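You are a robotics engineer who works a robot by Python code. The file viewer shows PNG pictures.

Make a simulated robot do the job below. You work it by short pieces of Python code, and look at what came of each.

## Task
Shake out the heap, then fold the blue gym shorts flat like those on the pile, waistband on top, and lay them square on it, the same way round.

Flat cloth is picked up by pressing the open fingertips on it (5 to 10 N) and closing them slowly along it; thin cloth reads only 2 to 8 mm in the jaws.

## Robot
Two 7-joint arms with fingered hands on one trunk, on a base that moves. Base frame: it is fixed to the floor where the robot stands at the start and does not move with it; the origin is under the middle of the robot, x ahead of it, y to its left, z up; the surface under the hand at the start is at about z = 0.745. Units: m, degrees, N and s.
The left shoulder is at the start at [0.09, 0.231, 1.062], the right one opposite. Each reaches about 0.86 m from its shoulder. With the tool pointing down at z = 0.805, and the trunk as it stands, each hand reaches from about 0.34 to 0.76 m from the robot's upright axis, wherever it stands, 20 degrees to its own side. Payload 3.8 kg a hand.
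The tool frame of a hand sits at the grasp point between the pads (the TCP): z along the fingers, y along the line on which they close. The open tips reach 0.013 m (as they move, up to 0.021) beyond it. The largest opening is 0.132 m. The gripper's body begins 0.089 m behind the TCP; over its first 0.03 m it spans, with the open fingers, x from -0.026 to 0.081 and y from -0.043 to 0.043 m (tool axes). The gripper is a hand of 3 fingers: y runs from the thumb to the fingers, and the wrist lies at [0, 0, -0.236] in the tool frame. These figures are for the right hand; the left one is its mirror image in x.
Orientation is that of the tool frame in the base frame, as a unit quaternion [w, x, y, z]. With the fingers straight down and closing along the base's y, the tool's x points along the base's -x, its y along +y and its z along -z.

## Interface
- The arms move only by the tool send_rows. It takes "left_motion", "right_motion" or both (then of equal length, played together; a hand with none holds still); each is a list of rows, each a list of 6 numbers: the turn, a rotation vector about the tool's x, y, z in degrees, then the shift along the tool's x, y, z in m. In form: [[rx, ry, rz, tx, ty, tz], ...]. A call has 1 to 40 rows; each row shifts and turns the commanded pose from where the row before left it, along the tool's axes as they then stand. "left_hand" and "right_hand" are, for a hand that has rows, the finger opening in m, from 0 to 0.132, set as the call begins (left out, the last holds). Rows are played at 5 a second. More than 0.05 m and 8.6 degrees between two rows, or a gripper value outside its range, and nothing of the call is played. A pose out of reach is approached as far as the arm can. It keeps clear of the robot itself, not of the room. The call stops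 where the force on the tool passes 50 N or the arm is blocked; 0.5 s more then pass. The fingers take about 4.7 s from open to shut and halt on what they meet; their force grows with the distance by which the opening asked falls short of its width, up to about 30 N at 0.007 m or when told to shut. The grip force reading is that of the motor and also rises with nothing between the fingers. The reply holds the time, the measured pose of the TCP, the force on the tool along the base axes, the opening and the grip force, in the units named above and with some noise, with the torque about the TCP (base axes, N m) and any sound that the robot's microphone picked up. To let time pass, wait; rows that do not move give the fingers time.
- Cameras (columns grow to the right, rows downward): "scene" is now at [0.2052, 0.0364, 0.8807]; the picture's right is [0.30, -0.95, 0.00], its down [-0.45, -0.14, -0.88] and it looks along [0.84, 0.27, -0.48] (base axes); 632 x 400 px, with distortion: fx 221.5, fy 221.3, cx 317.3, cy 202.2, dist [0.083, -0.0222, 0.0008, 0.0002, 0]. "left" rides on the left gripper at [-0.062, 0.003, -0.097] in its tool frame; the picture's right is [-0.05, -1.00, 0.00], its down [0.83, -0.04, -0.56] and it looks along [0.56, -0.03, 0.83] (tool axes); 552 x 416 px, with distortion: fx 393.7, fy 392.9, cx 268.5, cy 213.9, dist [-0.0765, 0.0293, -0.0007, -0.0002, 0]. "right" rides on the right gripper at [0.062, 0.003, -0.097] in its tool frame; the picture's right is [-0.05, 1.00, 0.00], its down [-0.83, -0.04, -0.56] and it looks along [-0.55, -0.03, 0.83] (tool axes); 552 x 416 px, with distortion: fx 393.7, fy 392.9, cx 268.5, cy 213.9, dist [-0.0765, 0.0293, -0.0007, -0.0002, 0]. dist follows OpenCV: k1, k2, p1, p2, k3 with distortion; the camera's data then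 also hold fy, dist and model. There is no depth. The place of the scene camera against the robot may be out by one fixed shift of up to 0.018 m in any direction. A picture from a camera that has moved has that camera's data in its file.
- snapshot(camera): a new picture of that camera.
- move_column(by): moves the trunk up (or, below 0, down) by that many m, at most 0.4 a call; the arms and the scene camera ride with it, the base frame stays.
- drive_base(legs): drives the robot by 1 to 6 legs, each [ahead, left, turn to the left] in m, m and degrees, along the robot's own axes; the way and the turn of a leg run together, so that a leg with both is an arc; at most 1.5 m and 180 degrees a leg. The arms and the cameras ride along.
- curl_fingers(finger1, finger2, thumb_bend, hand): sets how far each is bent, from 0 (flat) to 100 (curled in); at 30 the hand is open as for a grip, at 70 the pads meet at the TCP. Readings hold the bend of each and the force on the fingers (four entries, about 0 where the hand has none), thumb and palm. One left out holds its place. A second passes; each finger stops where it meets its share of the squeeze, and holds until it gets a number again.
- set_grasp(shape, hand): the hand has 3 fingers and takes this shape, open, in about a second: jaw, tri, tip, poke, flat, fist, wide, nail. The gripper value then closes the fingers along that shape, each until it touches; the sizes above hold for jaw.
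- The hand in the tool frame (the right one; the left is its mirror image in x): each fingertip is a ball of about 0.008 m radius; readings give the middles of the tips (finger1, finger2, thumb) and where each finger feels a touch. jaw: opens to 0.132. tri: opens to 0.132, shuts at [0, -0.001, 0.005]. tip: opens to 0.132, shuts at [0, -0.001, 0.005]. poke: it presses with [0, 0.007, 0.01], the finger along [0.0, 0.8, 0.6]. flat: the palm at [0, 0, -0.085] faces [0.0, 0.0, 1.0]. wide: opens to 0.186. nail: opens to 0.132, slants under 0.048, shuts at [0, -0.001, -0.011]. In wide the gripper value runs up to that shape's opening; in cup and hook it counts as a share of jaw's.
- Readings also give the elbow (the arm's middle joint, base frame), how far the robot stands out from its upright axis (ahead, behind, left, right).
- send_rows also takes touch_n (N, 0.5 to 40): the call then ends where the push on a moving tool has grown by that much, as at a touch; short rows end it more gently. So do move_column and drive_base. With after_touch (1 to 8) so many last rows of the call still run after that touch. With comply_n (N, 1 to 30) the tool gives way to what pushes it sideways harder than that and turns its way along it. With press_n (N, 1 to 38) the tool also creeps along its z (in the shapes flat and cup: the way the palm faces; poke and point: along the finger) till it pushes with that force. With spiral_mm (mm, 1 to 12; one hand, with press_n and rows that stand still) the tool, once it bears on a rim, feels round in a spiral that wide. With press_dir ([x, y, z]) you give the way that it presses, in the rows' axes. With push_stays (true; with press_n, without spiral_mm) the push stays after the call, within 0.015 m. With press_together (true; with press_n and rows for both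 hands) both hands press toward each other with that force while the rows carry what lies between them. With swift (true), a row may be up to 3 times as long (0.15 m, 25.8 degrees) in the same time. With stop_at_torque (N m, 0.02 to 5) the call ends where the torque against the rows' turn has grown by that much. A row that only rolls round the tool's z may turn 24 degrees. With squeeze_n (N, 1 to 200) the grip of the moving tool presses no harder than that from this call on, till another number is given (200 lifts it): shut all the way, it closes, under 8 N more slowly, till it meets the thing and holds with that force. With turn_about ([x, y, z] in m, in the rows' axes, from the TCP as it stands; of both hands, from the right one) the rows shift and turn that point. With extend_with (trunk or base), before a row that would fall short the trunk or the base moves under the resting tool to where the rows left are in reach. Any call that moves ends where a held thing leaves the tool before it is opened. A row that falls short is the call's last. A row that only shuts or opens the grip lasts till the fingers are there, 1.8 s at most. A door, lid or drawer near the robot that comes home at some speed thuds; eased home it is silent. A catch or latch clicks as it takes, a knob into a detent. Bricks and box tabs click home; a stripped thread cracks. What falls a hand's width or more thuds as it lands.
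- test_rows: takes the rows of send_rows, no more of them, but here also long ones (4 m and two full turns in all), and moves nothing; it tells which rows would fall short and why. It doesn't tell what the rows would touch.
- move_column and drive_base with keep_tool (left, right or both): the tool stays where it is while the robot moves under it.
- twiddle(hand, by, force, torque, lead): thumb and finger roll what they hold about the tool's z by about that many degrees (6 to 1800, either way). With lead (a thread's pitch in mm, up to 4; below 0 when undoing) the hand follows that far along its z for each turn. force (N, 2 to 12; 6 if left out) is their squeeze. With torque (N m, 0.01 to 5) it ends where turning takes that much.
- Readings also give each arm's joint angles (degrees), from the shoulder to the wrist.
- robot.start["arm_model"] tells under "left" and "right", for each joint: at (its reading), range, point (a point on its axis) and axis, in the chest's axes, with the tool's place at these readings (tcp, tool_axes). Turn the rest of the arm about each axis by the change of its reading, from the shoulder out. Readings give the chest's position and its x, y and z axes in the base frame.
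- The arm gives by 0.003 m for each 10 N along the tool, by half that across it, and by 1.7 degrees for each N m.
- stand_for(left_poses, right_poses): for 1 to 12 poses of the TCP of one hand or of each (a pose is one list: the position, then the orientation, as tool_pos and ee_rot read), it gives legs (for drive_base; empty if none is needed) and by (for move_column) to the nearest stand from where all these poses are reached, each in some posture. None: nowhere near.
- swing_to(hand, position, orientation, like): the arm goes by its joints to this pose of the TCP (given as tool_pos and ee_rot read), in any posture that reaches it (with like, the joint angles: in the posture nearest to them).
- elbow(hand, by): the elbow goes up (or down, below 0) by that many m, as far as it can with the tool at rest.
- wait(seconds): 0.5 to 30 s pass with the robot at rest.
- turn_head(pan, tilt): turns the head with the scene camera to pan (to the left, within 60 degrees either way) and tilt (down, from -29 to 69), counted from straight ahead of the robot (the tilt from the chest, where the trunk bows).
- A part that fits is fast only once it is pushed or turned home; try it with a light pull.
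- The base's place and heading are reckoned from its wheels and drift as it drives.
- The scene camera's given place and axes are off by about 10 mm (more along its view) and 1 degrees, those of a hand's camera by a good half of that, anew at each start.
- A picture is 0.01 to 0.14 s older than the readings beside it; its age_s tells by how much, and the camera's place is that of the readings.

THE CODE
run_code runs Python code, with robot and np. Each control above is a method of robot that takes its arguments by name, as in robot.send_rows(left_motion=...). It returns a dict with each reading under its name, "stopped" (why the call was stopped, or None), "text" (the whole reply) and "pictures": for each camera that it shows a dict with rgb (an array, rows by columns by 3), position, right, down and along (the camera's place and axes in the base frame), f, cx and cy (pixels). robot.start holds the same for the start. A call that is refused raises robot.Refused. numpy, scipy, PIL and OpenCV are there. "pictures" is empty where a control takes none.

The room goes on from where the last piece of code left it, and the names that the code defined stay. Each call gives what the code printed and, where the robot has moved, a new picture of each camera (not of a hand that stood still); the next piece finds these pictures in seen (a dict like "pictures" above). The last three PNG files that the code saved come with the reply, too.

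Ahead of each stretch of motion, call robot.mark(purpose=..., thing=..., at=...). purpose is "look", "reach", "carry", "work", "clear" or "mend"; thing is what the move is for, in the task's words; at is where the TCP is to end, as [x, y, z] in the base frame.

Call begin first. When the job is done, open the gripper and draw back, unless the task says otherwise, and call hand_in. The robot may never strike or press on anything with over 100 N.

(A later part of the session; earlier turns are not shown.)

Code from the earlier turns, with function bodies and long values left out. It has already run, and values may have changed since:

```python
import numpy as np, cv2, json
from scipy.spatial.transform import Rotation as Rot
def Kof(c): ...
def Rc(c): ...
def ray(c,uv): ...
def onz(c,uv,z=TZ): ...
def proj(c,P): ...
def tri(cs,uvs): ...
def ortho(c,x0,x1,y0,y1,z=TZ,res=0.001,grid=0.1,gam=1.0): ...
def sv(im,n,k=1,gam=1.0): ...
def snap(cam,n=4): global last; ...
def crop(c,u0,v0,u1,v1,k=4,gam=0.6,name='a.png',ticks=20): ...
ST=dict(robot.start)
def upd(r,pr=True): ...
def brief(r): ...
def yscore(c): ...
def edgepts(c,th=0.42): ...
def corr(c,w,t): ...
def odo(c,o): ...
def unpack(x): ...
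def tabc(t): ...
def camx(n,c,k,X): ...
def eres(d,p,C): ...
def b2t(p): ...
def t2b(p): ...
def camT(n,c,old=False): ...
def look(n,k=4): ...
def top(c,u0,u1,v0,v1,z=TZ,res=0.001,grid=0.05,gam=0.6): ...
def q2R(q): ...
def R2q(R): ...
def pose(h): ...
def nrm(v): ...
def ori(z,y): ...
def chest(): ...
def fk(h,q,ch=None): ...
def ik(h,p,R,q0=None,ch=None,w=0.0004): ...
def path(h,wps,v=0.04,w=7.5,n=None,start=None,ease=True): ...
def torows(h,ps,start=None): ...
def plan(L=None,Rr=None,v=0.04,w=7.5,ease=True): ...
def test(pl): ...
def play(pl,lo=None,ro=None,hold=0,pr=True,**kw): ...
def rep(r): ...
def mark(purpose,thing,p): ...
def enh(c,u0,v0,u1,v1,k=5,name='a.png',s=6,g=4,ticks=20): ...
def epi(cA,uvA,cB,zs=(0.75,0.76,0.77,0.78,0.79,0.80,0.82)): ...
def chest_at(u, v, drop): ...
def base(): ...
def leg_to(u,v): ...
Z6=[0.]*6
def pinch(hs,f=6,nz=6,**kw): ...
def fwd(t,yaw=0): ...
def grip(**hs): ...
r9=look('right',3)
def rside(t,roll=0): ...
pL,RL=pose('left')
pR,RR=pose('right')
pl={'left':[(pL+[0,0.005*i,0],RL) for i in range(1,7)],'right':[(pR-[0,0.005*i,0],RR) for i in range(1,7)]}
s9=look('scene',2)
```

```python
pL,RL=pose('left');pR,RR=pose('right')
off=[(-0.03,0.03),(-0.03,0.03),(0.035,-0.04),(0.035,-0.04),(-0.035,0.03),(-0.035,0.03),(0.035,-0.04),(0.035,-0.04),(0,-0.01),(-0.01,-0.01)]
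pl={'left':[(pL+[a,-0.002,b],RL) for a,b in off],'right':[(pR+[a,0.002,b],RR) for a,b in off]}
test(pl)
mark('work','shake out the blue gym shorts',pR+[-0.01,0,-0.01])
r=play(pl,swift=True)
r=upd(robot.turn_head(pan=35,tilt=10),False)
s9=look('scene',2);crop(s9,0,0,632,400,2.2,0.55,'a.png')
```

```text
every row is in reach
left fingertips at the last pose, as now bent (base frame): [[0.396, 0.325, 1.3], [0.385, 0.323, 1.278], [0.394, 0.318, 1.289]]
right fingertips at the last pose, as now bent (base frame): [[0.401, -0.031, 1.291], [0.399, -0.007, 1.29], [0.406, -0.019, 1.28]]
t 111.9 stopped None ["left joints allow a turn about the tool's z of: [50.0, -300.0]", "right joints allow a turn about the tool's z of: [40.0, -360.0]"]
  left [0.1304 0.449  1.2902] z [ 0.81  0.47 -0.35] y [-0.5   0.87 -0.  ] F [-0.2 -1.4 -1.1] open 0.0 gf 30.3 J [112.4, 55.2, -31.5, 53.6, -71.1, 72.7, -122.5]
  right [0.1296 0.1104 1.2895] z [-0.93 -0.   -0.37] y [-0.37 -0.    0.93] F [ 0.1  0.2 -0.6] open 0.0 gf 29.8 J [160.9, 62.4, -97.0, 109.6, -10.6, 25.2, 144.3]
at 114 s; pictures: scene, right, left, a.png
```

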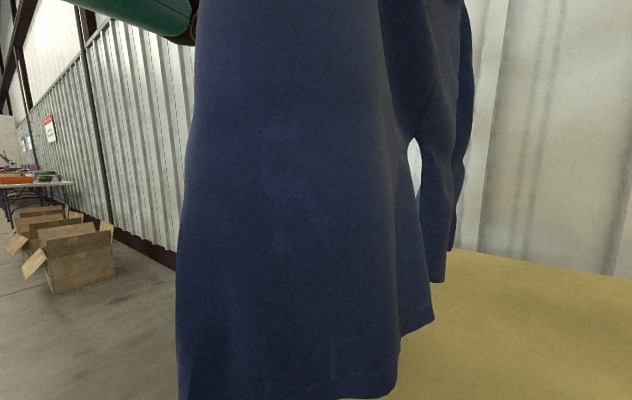

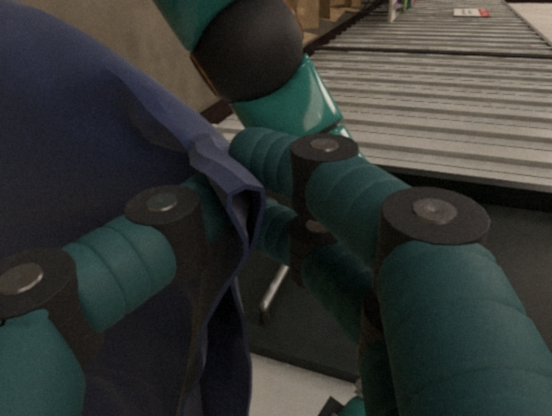

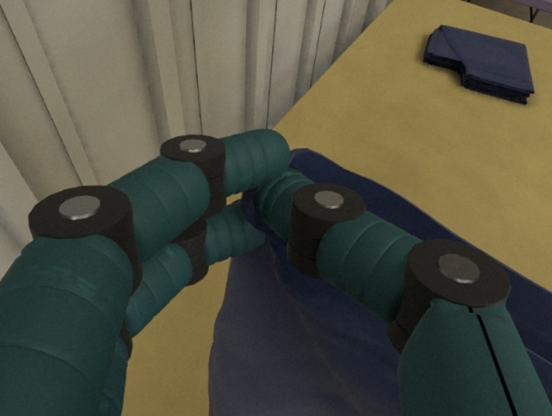

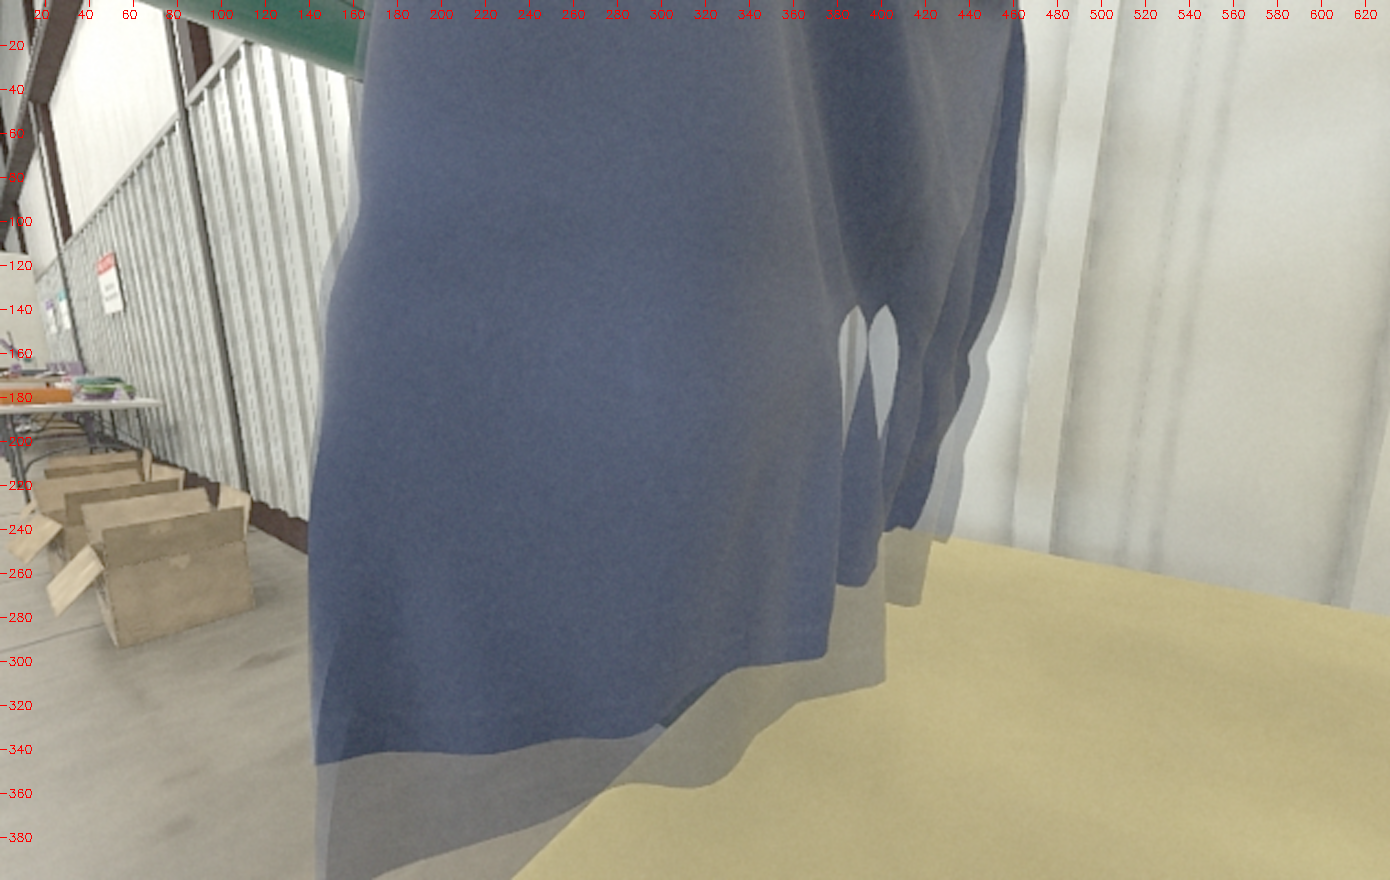

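```python
r=upd(robot.wait(seconds=3),False)
s9=look('scene',1);crop(s9,0,0,632,400,2.2,0.55,'a.png')
pL,RL=pose('left');pR,RR=pose('right')
W=0.341;vc=0.282
def pair(u,z,tl,yl,tr): return (np.array([u,vc+W/2,z]),fwd(tl,yl)),(np.array([u,vc-W/2,z]),rside(tr))
ws=[pair(0.15,1.225,68,-60,67),pair(0.36,1.04,58,-58,62)]
pl=plan(L=[a for a,b in ws],Rr=[b for a,b in ws],v=0.035)
print([round(float(np.linalg.norm(a[0]-b[0])),3) for a,b in zip(pl['left'],pl['right'])])
test(pl)
```

```text
[0.339, 0.34, 0.341, 0.341, 0.341, 0.341, 0.341, 0.341, 0.341, 0.341, 0.341, 0.341, 0.341]
every row is in reach
left fingertips at the last pose, as now bent (base frame): [[0.627, 0.343, 1.048], [0.613, 0.338, 1.029], [0.624, 0.334, 1.039]]
right fingertips at the last pose, as now bent (base frame): [[0.632, -0.018, 1.041], [0.63, 0.006, 1.04], [0.638, -0.005, 1.031]]
at 120 s; pictures: scene, a.png
```

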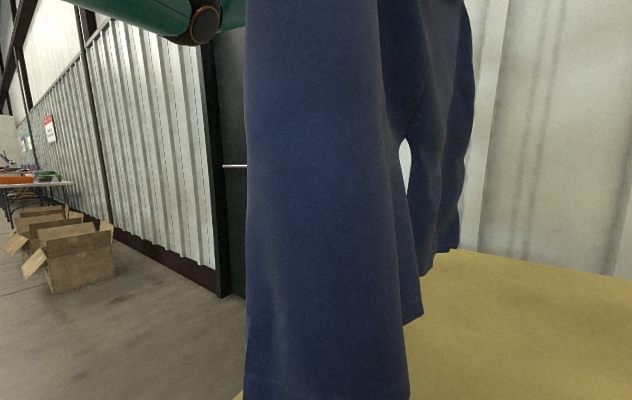

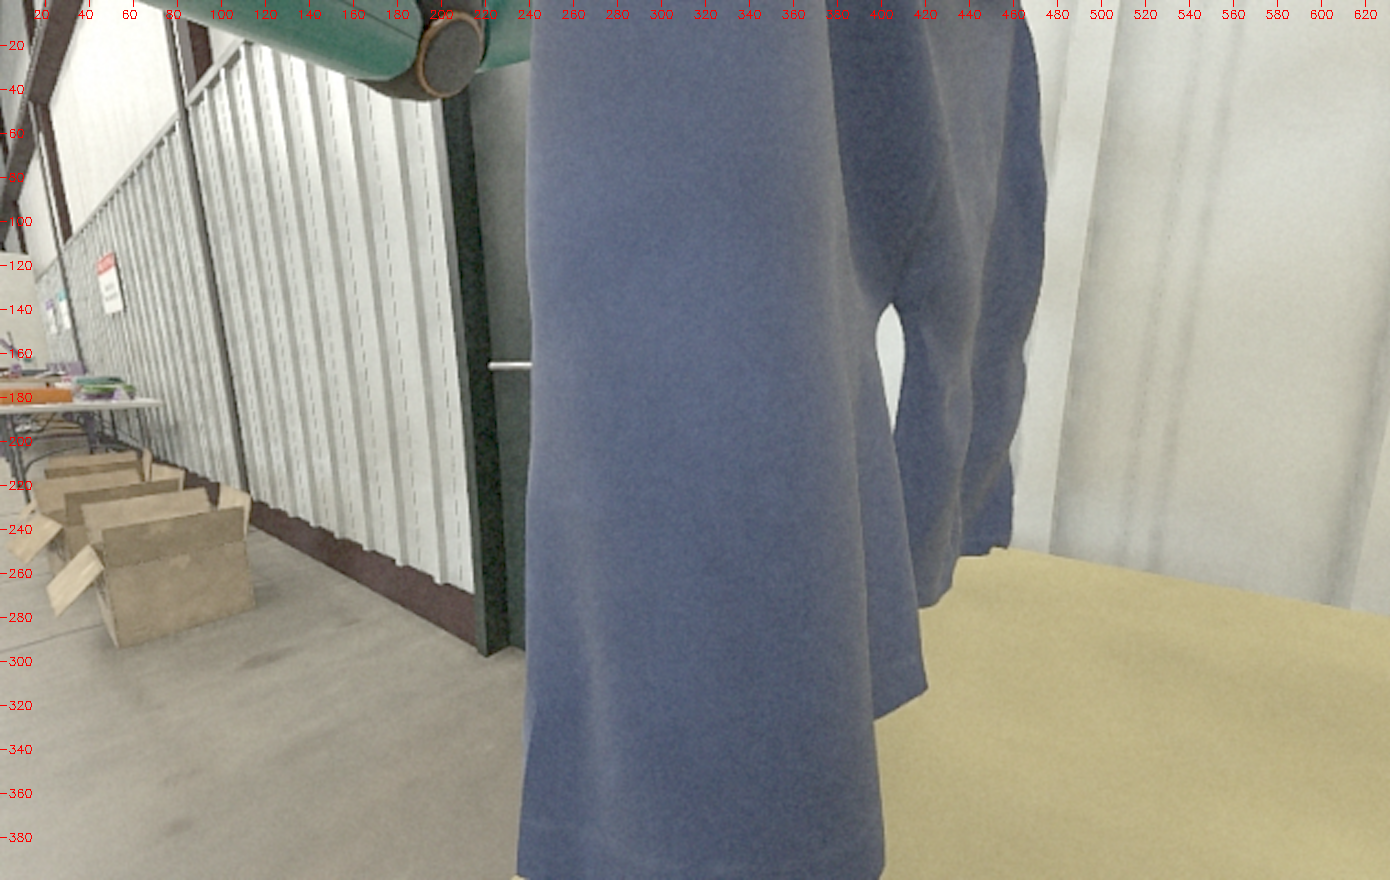

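```python
mark('work','lay the blue gym shorts out flat',[0.36,vc-W/2,1.04])
r=play(pl,hold=1)
r=upd(robot.turn_head(pan=30,tilt=35),False)
s9=look('scene',1);crop(s9,0,0,632,400,2.2,0.55,'a.png')
```

```text
t 123.3 stopped None ["left joints allow a turn about the tool's z of: [70.0, -300.0]", "right joints allow a turn about the tool's z of: [80.0, -290.0]"]
  left [0.3618 0.4527 1.0407] z [ 0.72  0.45 -0.53] y [-0.53  0.85  0.  ] F [-0.3 -1.1 -0.8] open 0.0 gf 29.9 J [101.6, 35.1, -51.1, 69.3, -96.5, 48.4, -98.2]
  right [0.3618 0.1116 1.0402] z [-0.89 -0.   -0.47] y [-0.47 -0.    0.89] F [-0.3  0.1 -0.4] open 0.0 gf 30.1 J [126.9, 101.7, -103.8, 136.0, -19.6, 33.3, 108.1]
at 125 s; pictures: scene, right, left, a.png
```

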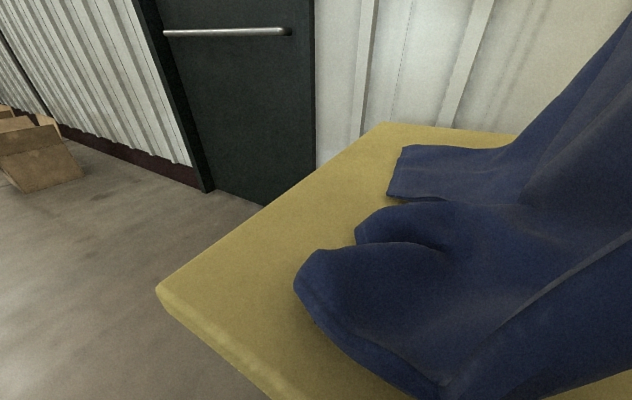

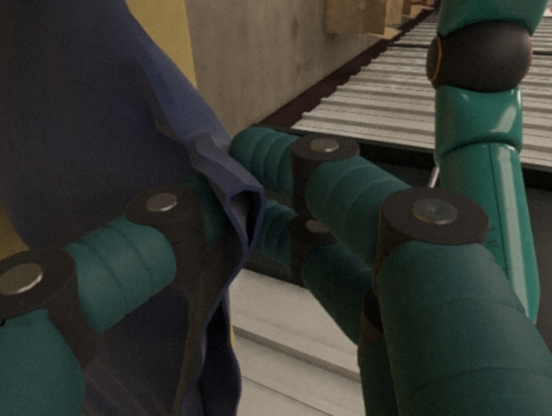

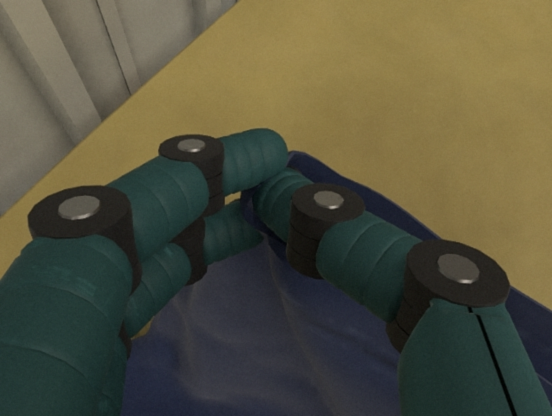

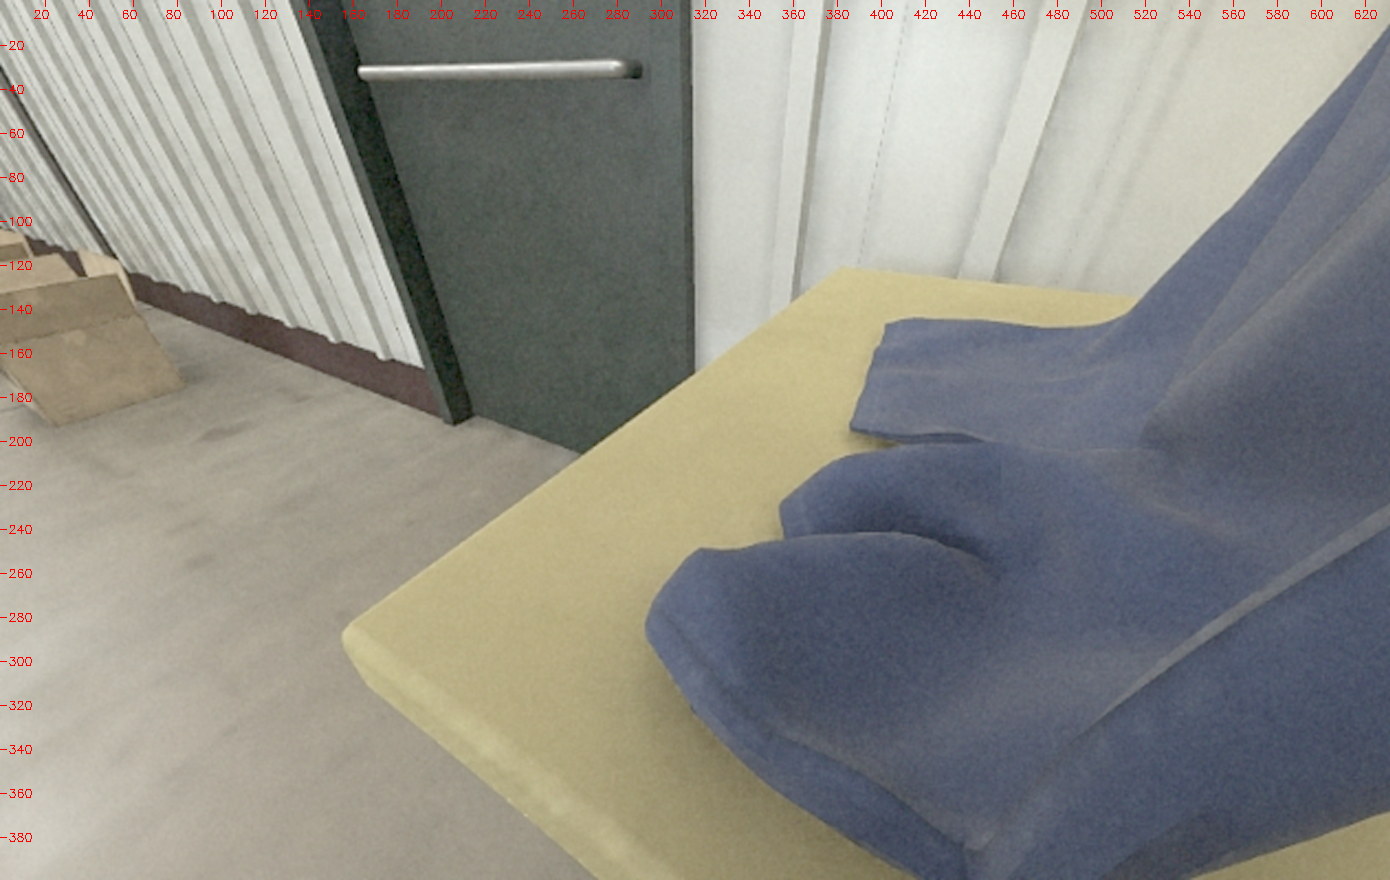

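```python
r=upd(robot.drive_base(legs=[leg_to(0.585,-0.23)],keep_tool='both'),False);rep(r);print(base(),chest()[0])
ws=[pair(0.53,0.895,48,-60,55),pair(0.665,0.785,38,-62,48)]
pl=plan(L=[a for a,b in ws],Rr=[b for a,b in ws],v=0.035)
print([round(float(np.linalg.norm(a[0]-b[0])),3) for a,b in zip(pl['left'],pl['right'])])
test(pl)
```

```text
t 131.4 stopped None []
  left [0.3677 0.453  1.0407] z [ 0.72  0.45 -0.53] y [-0.53  0.85  0.  ] F [-0.4 -1.5 -0.6] open 0.0 gf 29.9 J [81.8, 64.8, -31.9, 73.0, -69.7, 63.4, -130.5]
  right [0.3681 0.1124 1.0403] z [-0.88 -0.   -0.47] y [-0.47 -0.    0.88] F [-0.2  0.3 -0.3] open 0.0 gf 30.3 J [145.4, 39.4, -107.2, 119.7, -13.5, -7.4, 131.3]
(array([ 0.589 , -0.2294]), np.float64(90.40999134748066)) [ 0.5885 -0.2012  1.1081]
[0.341, 0.341, 0.341, 0.341, 0.341, 0.341, 0.341, 0.341, 0.341, 0.341, 0.341, 0.341, 0.341, 0.341]
every row is in reach
left fingertips at the last pose, as now bent (base frame): [[0.933, 0.359, 0.789], [0.913, 0.353, 0.775], [0.926, 0.348, 0.783]]
right fingertips at the last pose, as now bent (base frame): [[0.935, -0.002, 0.784], [0.934, 0.022, 0.783], [0.943, 0.011, 0.776]]
at 132 s; pictures: scene, right, left
```

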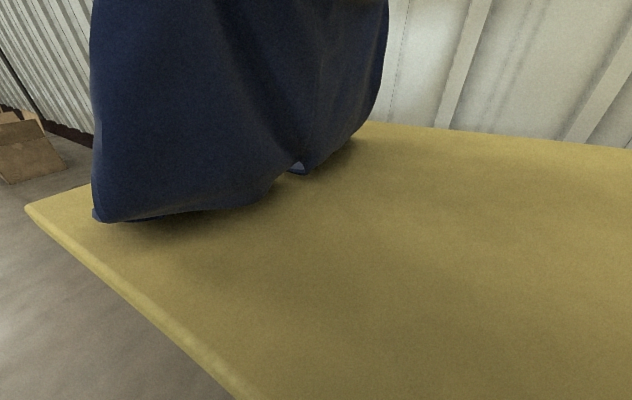

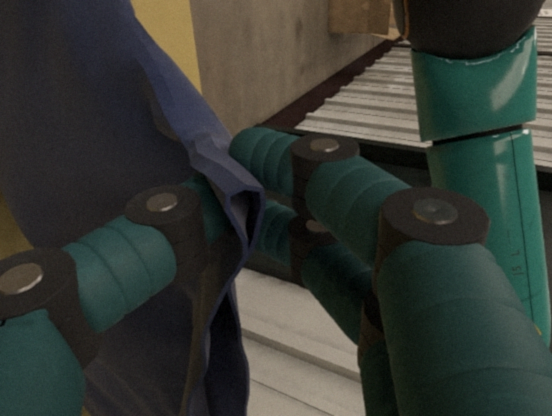

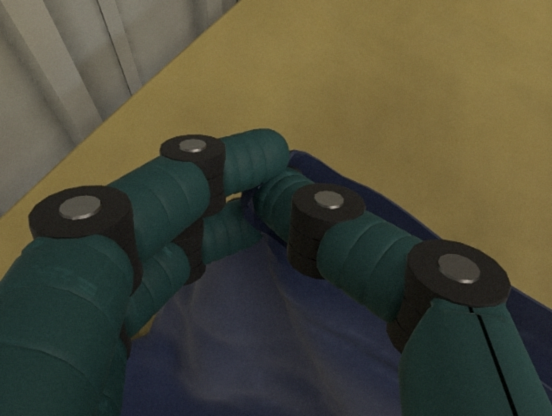

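```python
mark('work','lay the blue gym shorts out flat',[0.665,vc-W/2,0.785])
r=play(pl,hold=1)
s9=look('scene',4);crop(s9,0,0,632,400,2.2,0.55,'a.png')
sv(top(s9,0.05,0.8,-0.03,0.65,0.752,0.0008),'b.png')
```

```text
t 135.3 stopped None ["left joints allow a turn about the tool's z of: [50.0, -290.0]", "right joints allow a turn about the tool's z of: [190.0, -310.0]"]
  left [0.6646 0.452  0.7862] z [ 0.55  0.29 -0.79] y [-0.47  0.88 -0.  ] F [-0.5 -0.5 -0.5] open 0.0 gf 29.8 J [91.8, 21.7, -59.0, 48.9, -97.6, 50.3, -115.2]
  right [0.6652 0.1115 0.7854] z [-0.74 -0.   -0.67] y [-0.67 -0.    0.74] F [-0.7 -0.4  0.4] open 0.0 gf 30.1 J [108.1, 74.7, -123.4, 130.4, -39.8, 2.6, 101.1]
at 135 s; pictures: scene, right, left, a.png, b.png
```

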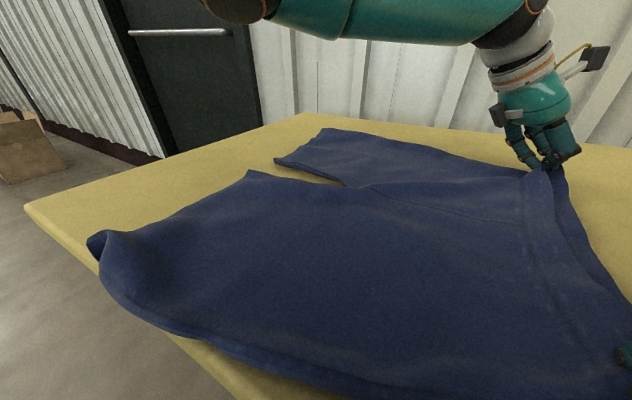

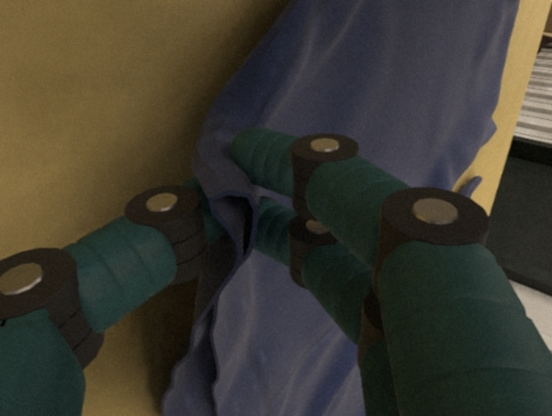

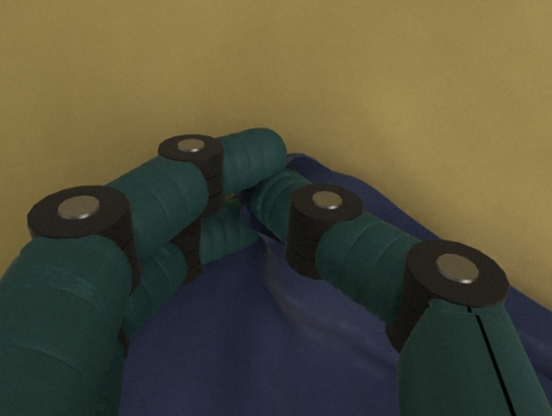

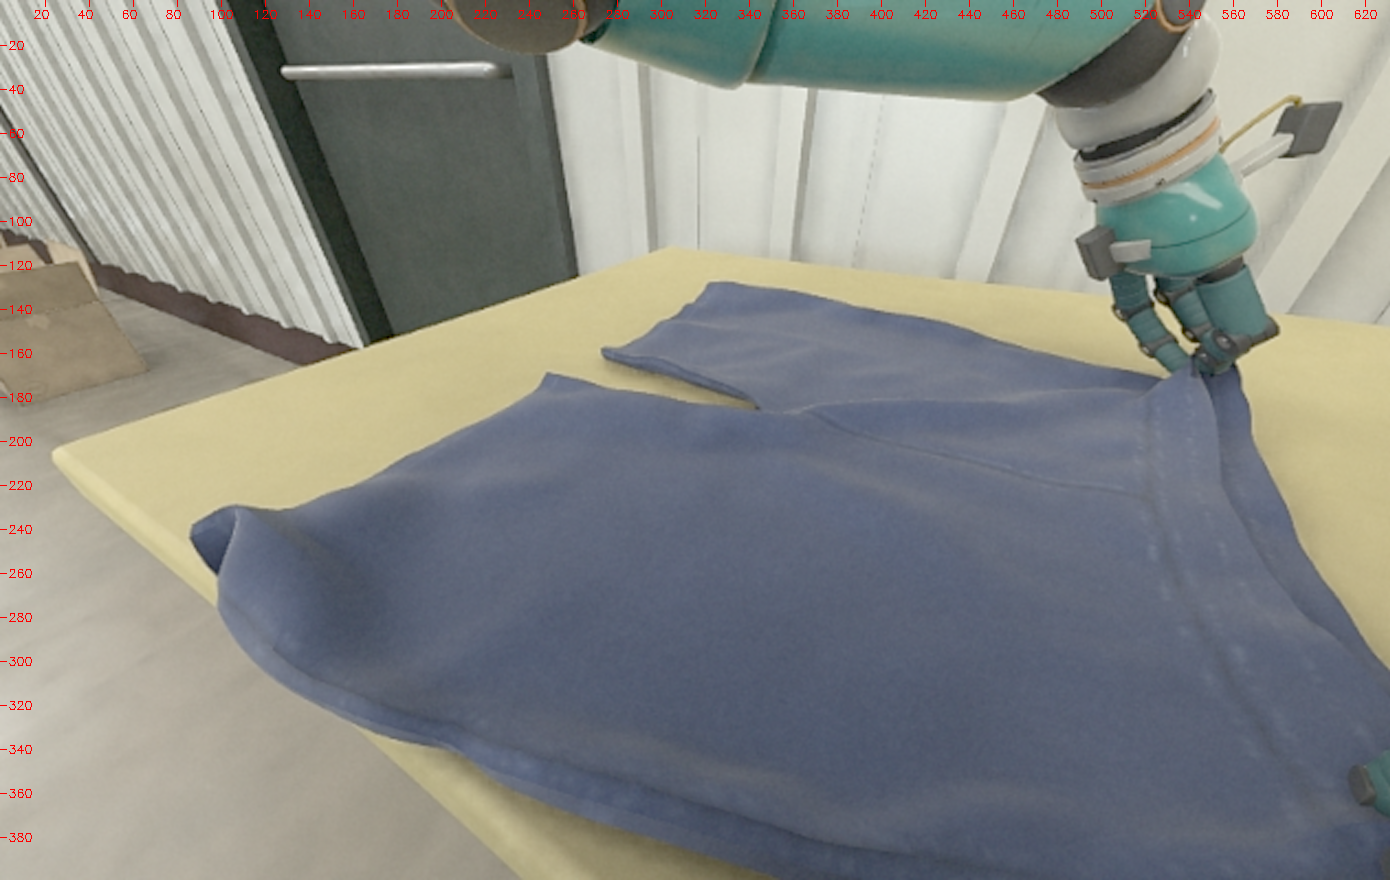

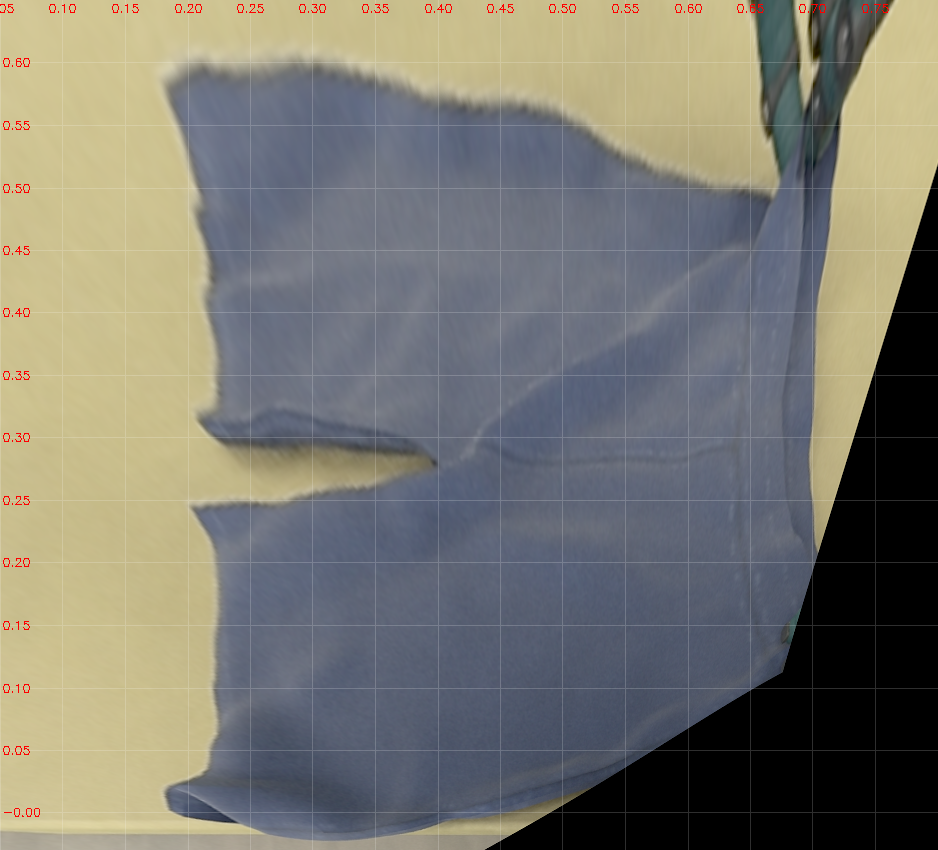

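```python
mark('clear','far waistband corner of the blue gym shorts',[0.672,0.455,0.766])
pl=plan(L=[([0.672,0.455,0.766],fwd(30,-68))],Rr=[([0.671,0.113,0.775],rside(48))],v=0.012,w=4)
test(pl);r=play(pl)
r=grip(left=0.035)
s9=look('scene',2);crop(s9,400,60,632,300,4,0.55,'a.png')
```

```text
every row is in reach
left fingertips at the last pose, as now bent (base frame): [[0.941, 0.362, 0.766], [0.919, 0.358, 0.756], [0.933, 0.351, 0.763]]
right fingertips at the last pose, as now bent (base frame): [[0.941, 0.0, 0.774], [0.94, 0.024, 0.772], [0.949, 0.013, 0.766]]
t 136.9 stopped None ["left joints allow a turn about the tool's z of: [0.0, 0.0]", "right joints allow a turn about the tool's z of: [190.0, -310.0]"]
  left [0.6724 0.4537 0.7679] z [ 0.46  0.19 -0.87] y [-0.37  0.93  0.  ] F [-0.3  0.4  7.6] open 0.0 gf 29.8 J [102.5, 2.9, -58.5, 7.0, -86.0, 57.8, -143.5]
  right [0.6707 0.1129 0.7746] z [-0.74 -0.   -0.67] y [-0.67 -0.    0.74] F [-0.6 -0.5  0.1] open 0.0 gf 30.1 J [103.6, 74.8, -120.6, 128.4, -40.2, 3.8, 99.6]
t 139.6 stopped None ['left_mean force: [-0.26, -0.09, 0.13]', 'right_mean force: [-0.48, -0.39, 0.31]', "left joints allow a turn about the tool's z of: [30.0, -310.0]"]
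  left [0.6727 0.4538 0.77  ] z [ 0.46  0.19 -0.87] y [-0.38  0.93  0.  ] F [-0.3  0.1  0. ] open 0.0364 gf 0.0 J [103.4, 1.9, -58.1, 4.5, -85.6, 58.1, -144.6]
  right [0.6704 0.1129 0.7746] z [-0.74 -0.   -0.67] y [-0.67 -0.    0.74] F [-0.6 -0.4  0.4] open 0.0 gf 30.3 J [103.7, 74.8, -120.8, 128.5, -40.3, 3.6, 99.6]
at 140 s; pictures: scene, right, left, a.png
```

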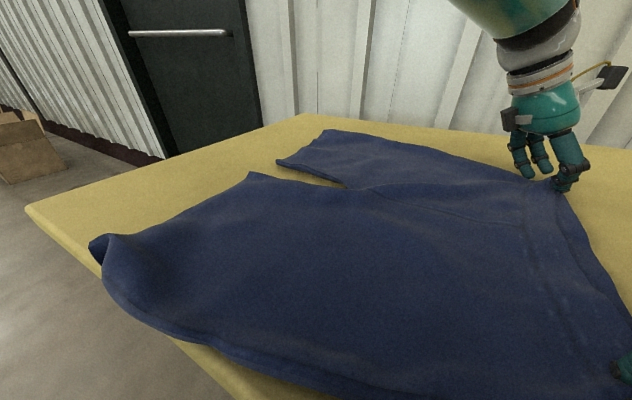

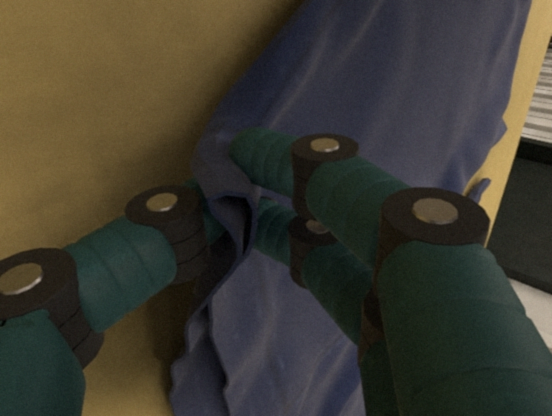

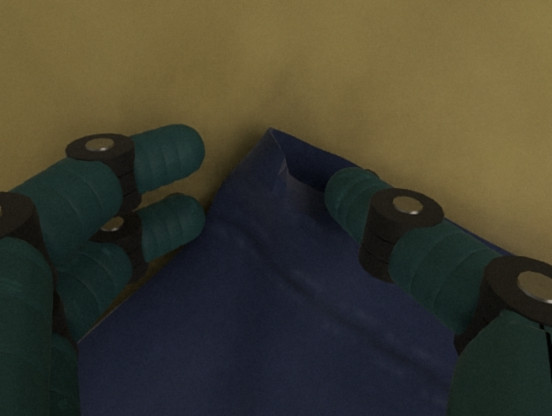

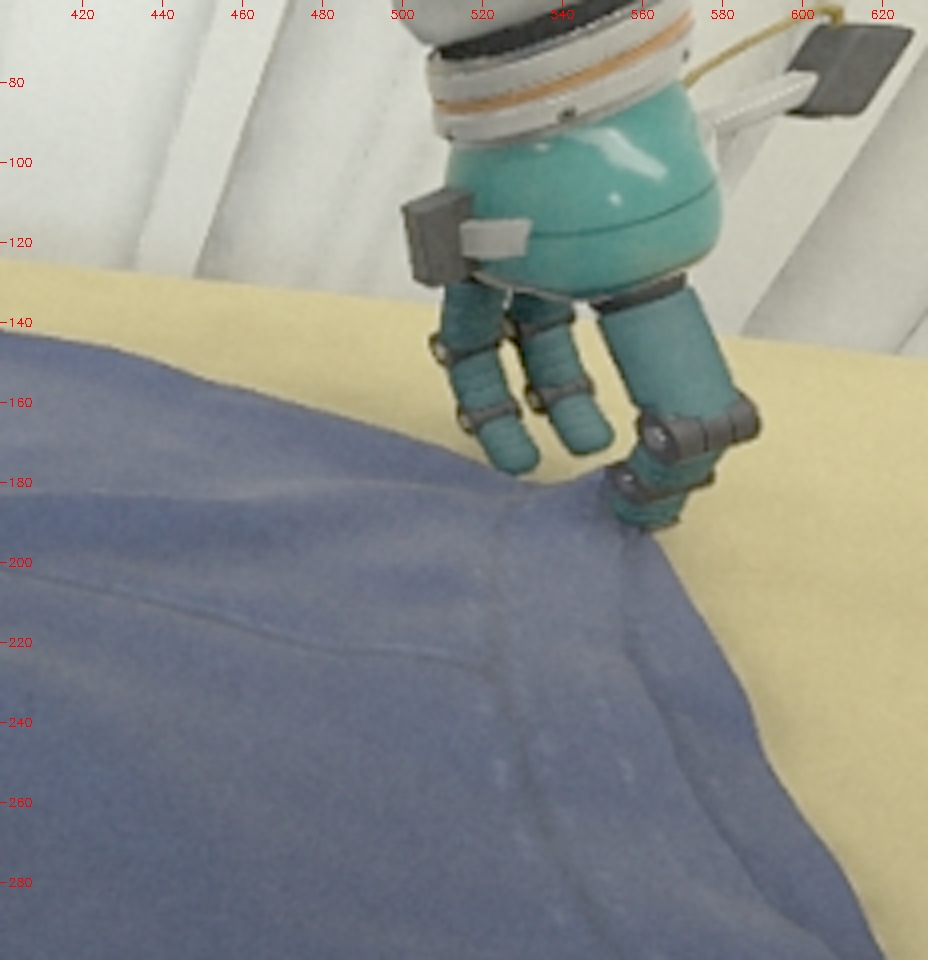

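```python
pl=plan(L=[([0.655,0.44,0.83],fwd(34,-62)),([0.40,0.36,1.13],fwd(34,-15))],v=0.045)
test(pl)
mark('reach','near hem corner of the blue gym shorts',[0.40,0.36,1.13])
r=play({'left':pl['left'][:2]},pr=False);pl=plan(L=[([0.40,0.36,1.13],fwd(34,-15))],v=0.045);r=play(pl,lo=0.11,hold=1)
l10=look('left',8);s10=look('scene',6)
sv(top(l10,0.1,0.8,-0.05,0.65,0.752,0.0007),'b.png');crop(s10,60,190,260,360,5,0.5,'a.png')
```

```text
every row is in reach
left fingertips at the last pose, as now bent (base frame): [[0.639, 0.266, 1.126], [0.634, 0.246, 1.113], [0.688, 0.244, 1.121]]
t 144.9 stopped None ["left joints allow a turn about the tool's z of: [120.0, -230.0]"]
  left [0.4001 0.3613 1.1284] z [ 0.15  0.54 -0.83] y [-0.97  0.26 -0.  ] F [-0.2 -0.2  0.3] open 0.1096 gf 0.1 J [106.3, 67.0, -42.6, 100.3, -99.9, 93.9, -49.9]
  right [0.6704 0.1129 0.7746] z [-0.74 -0.   -0.67] y [-0.67 -0.    0.74] F [-0.5 -0.5  0.3] open 0.0 gf 30.4 J [103.9, 74.8, -120.8, 128.6, -40.3, 3.6, 99.6]
at 145 s; pictures: scene, left, b.png, a.png
```

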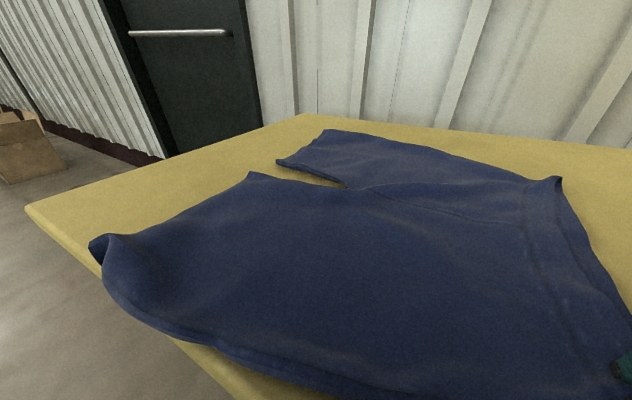

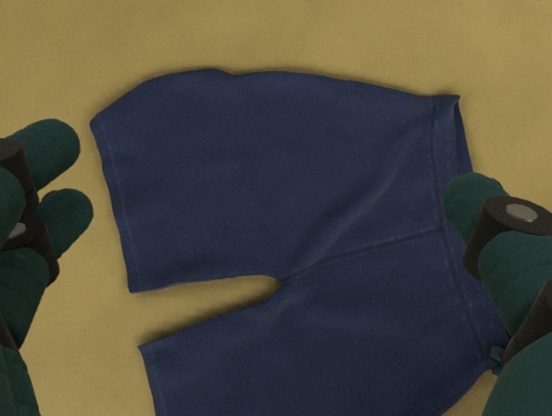

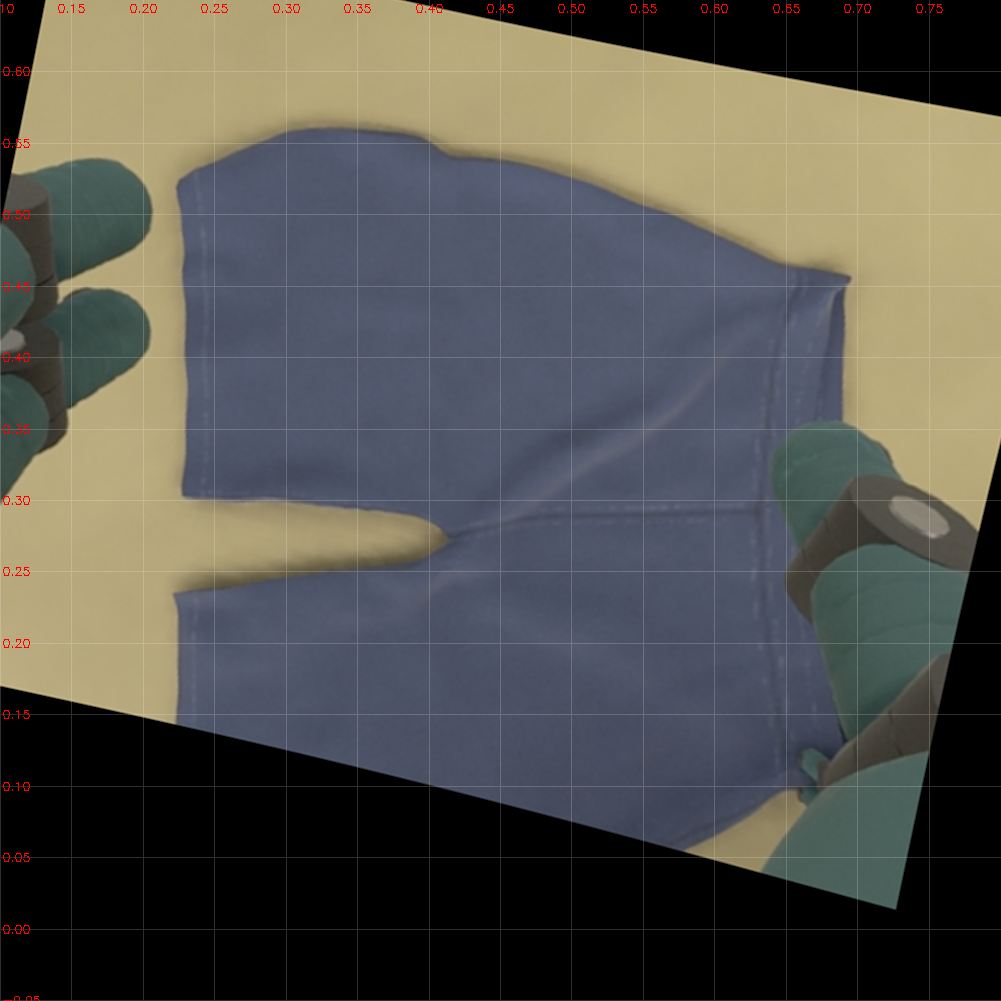

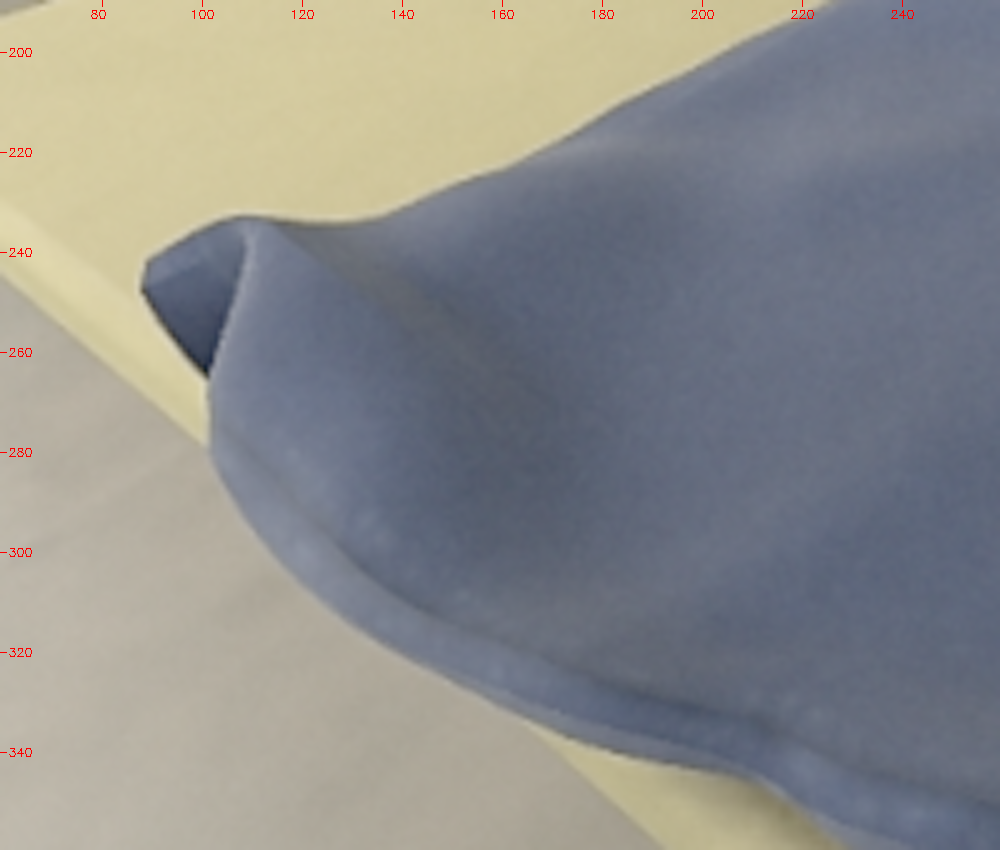

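```python
crop(s10,265,115,425,200,9,0.55,'a.png',10);crop(l10,70,45,270,200,6,0.5,'b.png',10)
for a,b in[([324,129],[90,122]),([276,161],[131,292]),([249,172],[139,347]),([560,177],[459,96]),([348,189],[280,281])]:
    print(a,b,tri([s10,l10],[a,b]))
```

```text
[324, 129] [90, 122] (array([0.2295, 0.5146, 0.7725]), [0.0029, 0.0029])
[276, 161] [131, 292] (array([0.2288, 0.3022, 0.7552]), [0.0017, 0.0017])
[249, 172] [139, 347] (array([0.2219, 0.2321, 0.756 ]), [0.003, 0.003])
[560, 177] [459, 96] (array([0.6917, 0.4525, 0.7661]), [0.0045, 0.0045])
[348, 189] [280, 281] (array([0.411, 0.274, 0.753]), [0.0027, 0.0027])
at 145 s; pictures: a.png, b.png
```

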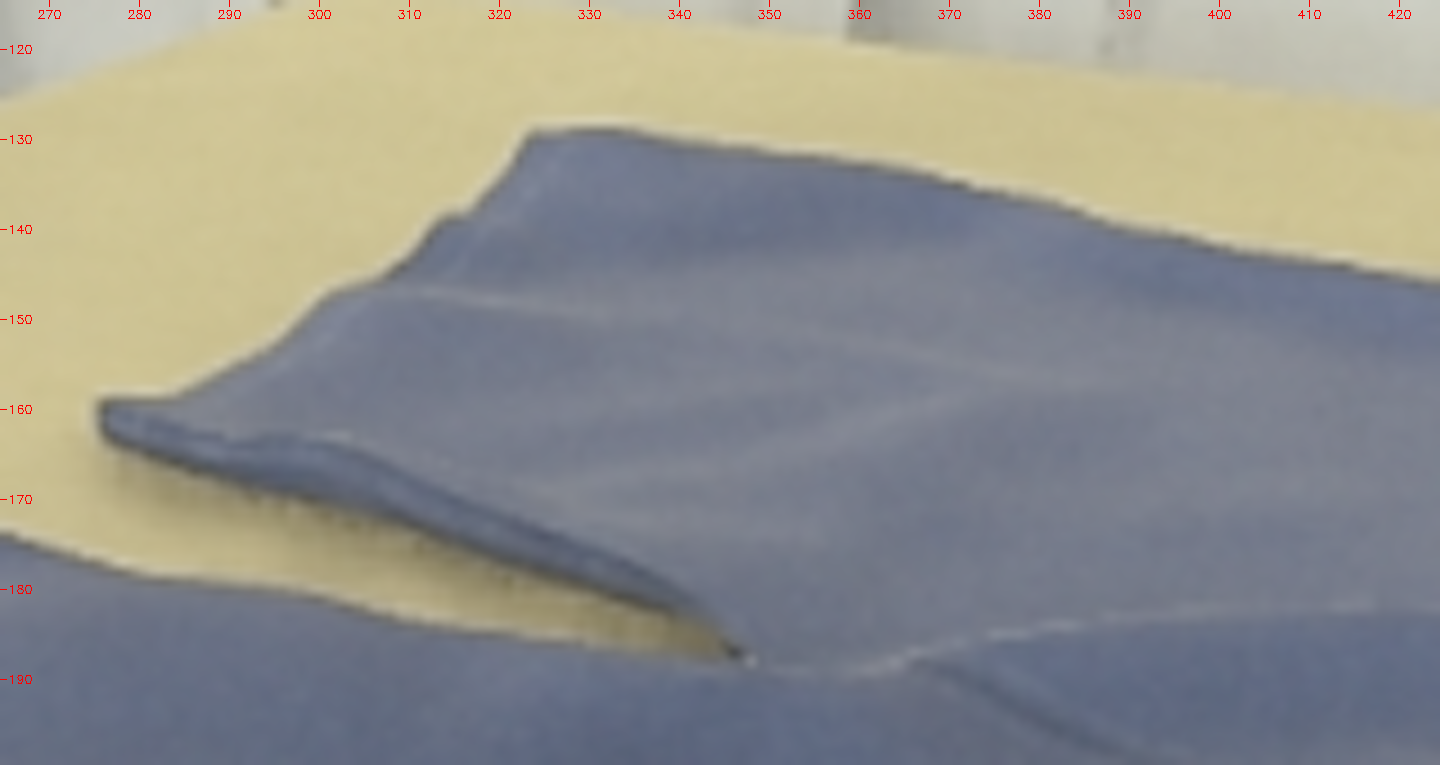

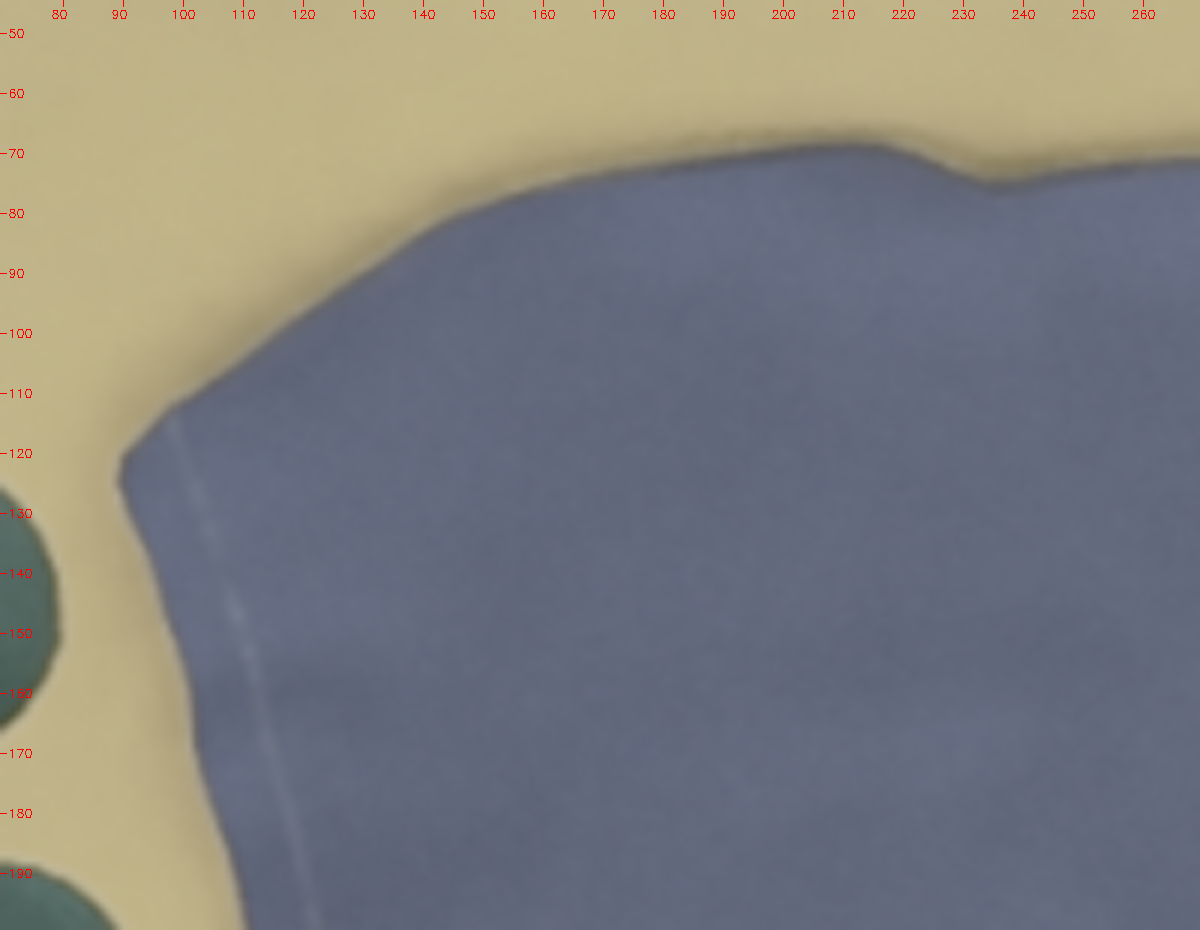

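```python
mark('reach','hem corners of the blue gym shorts',[0.14,0.43,0.88])
r=upd(robot.drive_base(legs=[leg_to(0.425,-0.22)],keep_tool='right'),False);rep(r);print(base(),chest()[0])
pl=plan(L=[([0.14,0.43,0.88],fwd(72,-52))],v=0.045)
test(pl)
```

```text
t 148.8 stopped None []
  left [0.2332 0.3691 1.1288] z [ 0.15  0.54 -0.83] y [-0.97  0.26 -0.  ] F [-0.1 -0.2  0.2] open 0.1096 gf 0.0 J [106.3, 67.0, -42.6, 100.4, -99.9, 94.0, -49.8]
  right [0.6678 0.1138 0.7745] z [-0.74 -0.   -0.67] y [-0.67 -0.    0.74] F [-0.4 -0.3  0.3] open 0.0 gf 30.2 J [80.0, 99.7, -101.1, 119.5, -24.9, 32.5, 67.9]
(array([ 0.4178, -0.2257]), np.float64(90.80999134748063)) [ 0.4214 -0.1929  1.1086]
every row is in reach
left fingertips at the last pose, as now bent (base frame): [[0.366, 0.354, 0.889], [0.36, 0.35, 0.867], [0.444, 0.256, 0.879]]
at 149 s; pictures: scene, left
```

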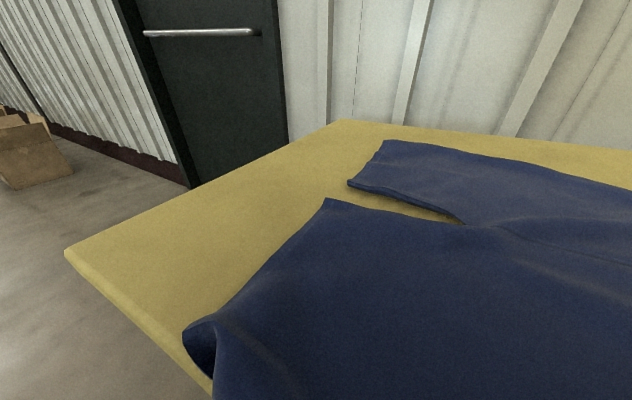

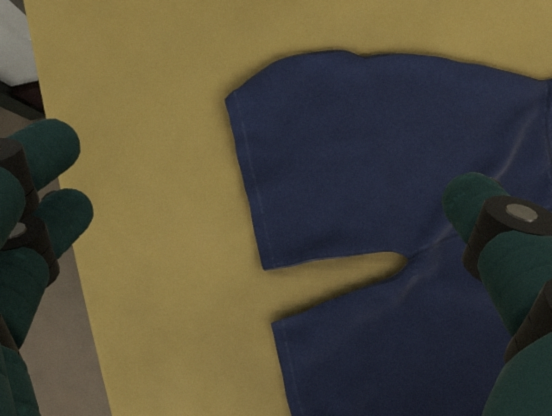

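```python
l11=look('left',4);s11=look('scene',6)
r=play(pl,lo=0.06,hold=1)
l12=look('left',8);crop(l12,100,60,452,330,4,0.5,'a.png');crop(s11,165,290,300,400,7,0.5,'b.png',10)
```

```text
t 151.1 stopped None ["left joints allow a turn about the tool's z of: [20.0, -360.0]"]
  left [0.1404 0.4303 0.8794] z [ 0.75  0.59 -0.3 ] y [-0.62  0.79 -0.  ] F [-0.4 -0.4  0.3] open 0.0595 gf 0.0 J [47.7, 57.2, -14.0, 76.4, -60.3, 47.7, -157.1]
  right [0.6675 0.1141 0.7747] z [-0.74 -0.   -0.67] y [-0.67 -0.    0.74] F [-0.5 -0.4  0.4] open 0.0 gf 30.1 J [80.0, 99.7, -101.2, 119.6, -25.0, 32.5, 67.9]
at 151 s; pictures: scene, left, a.png, b.png
```

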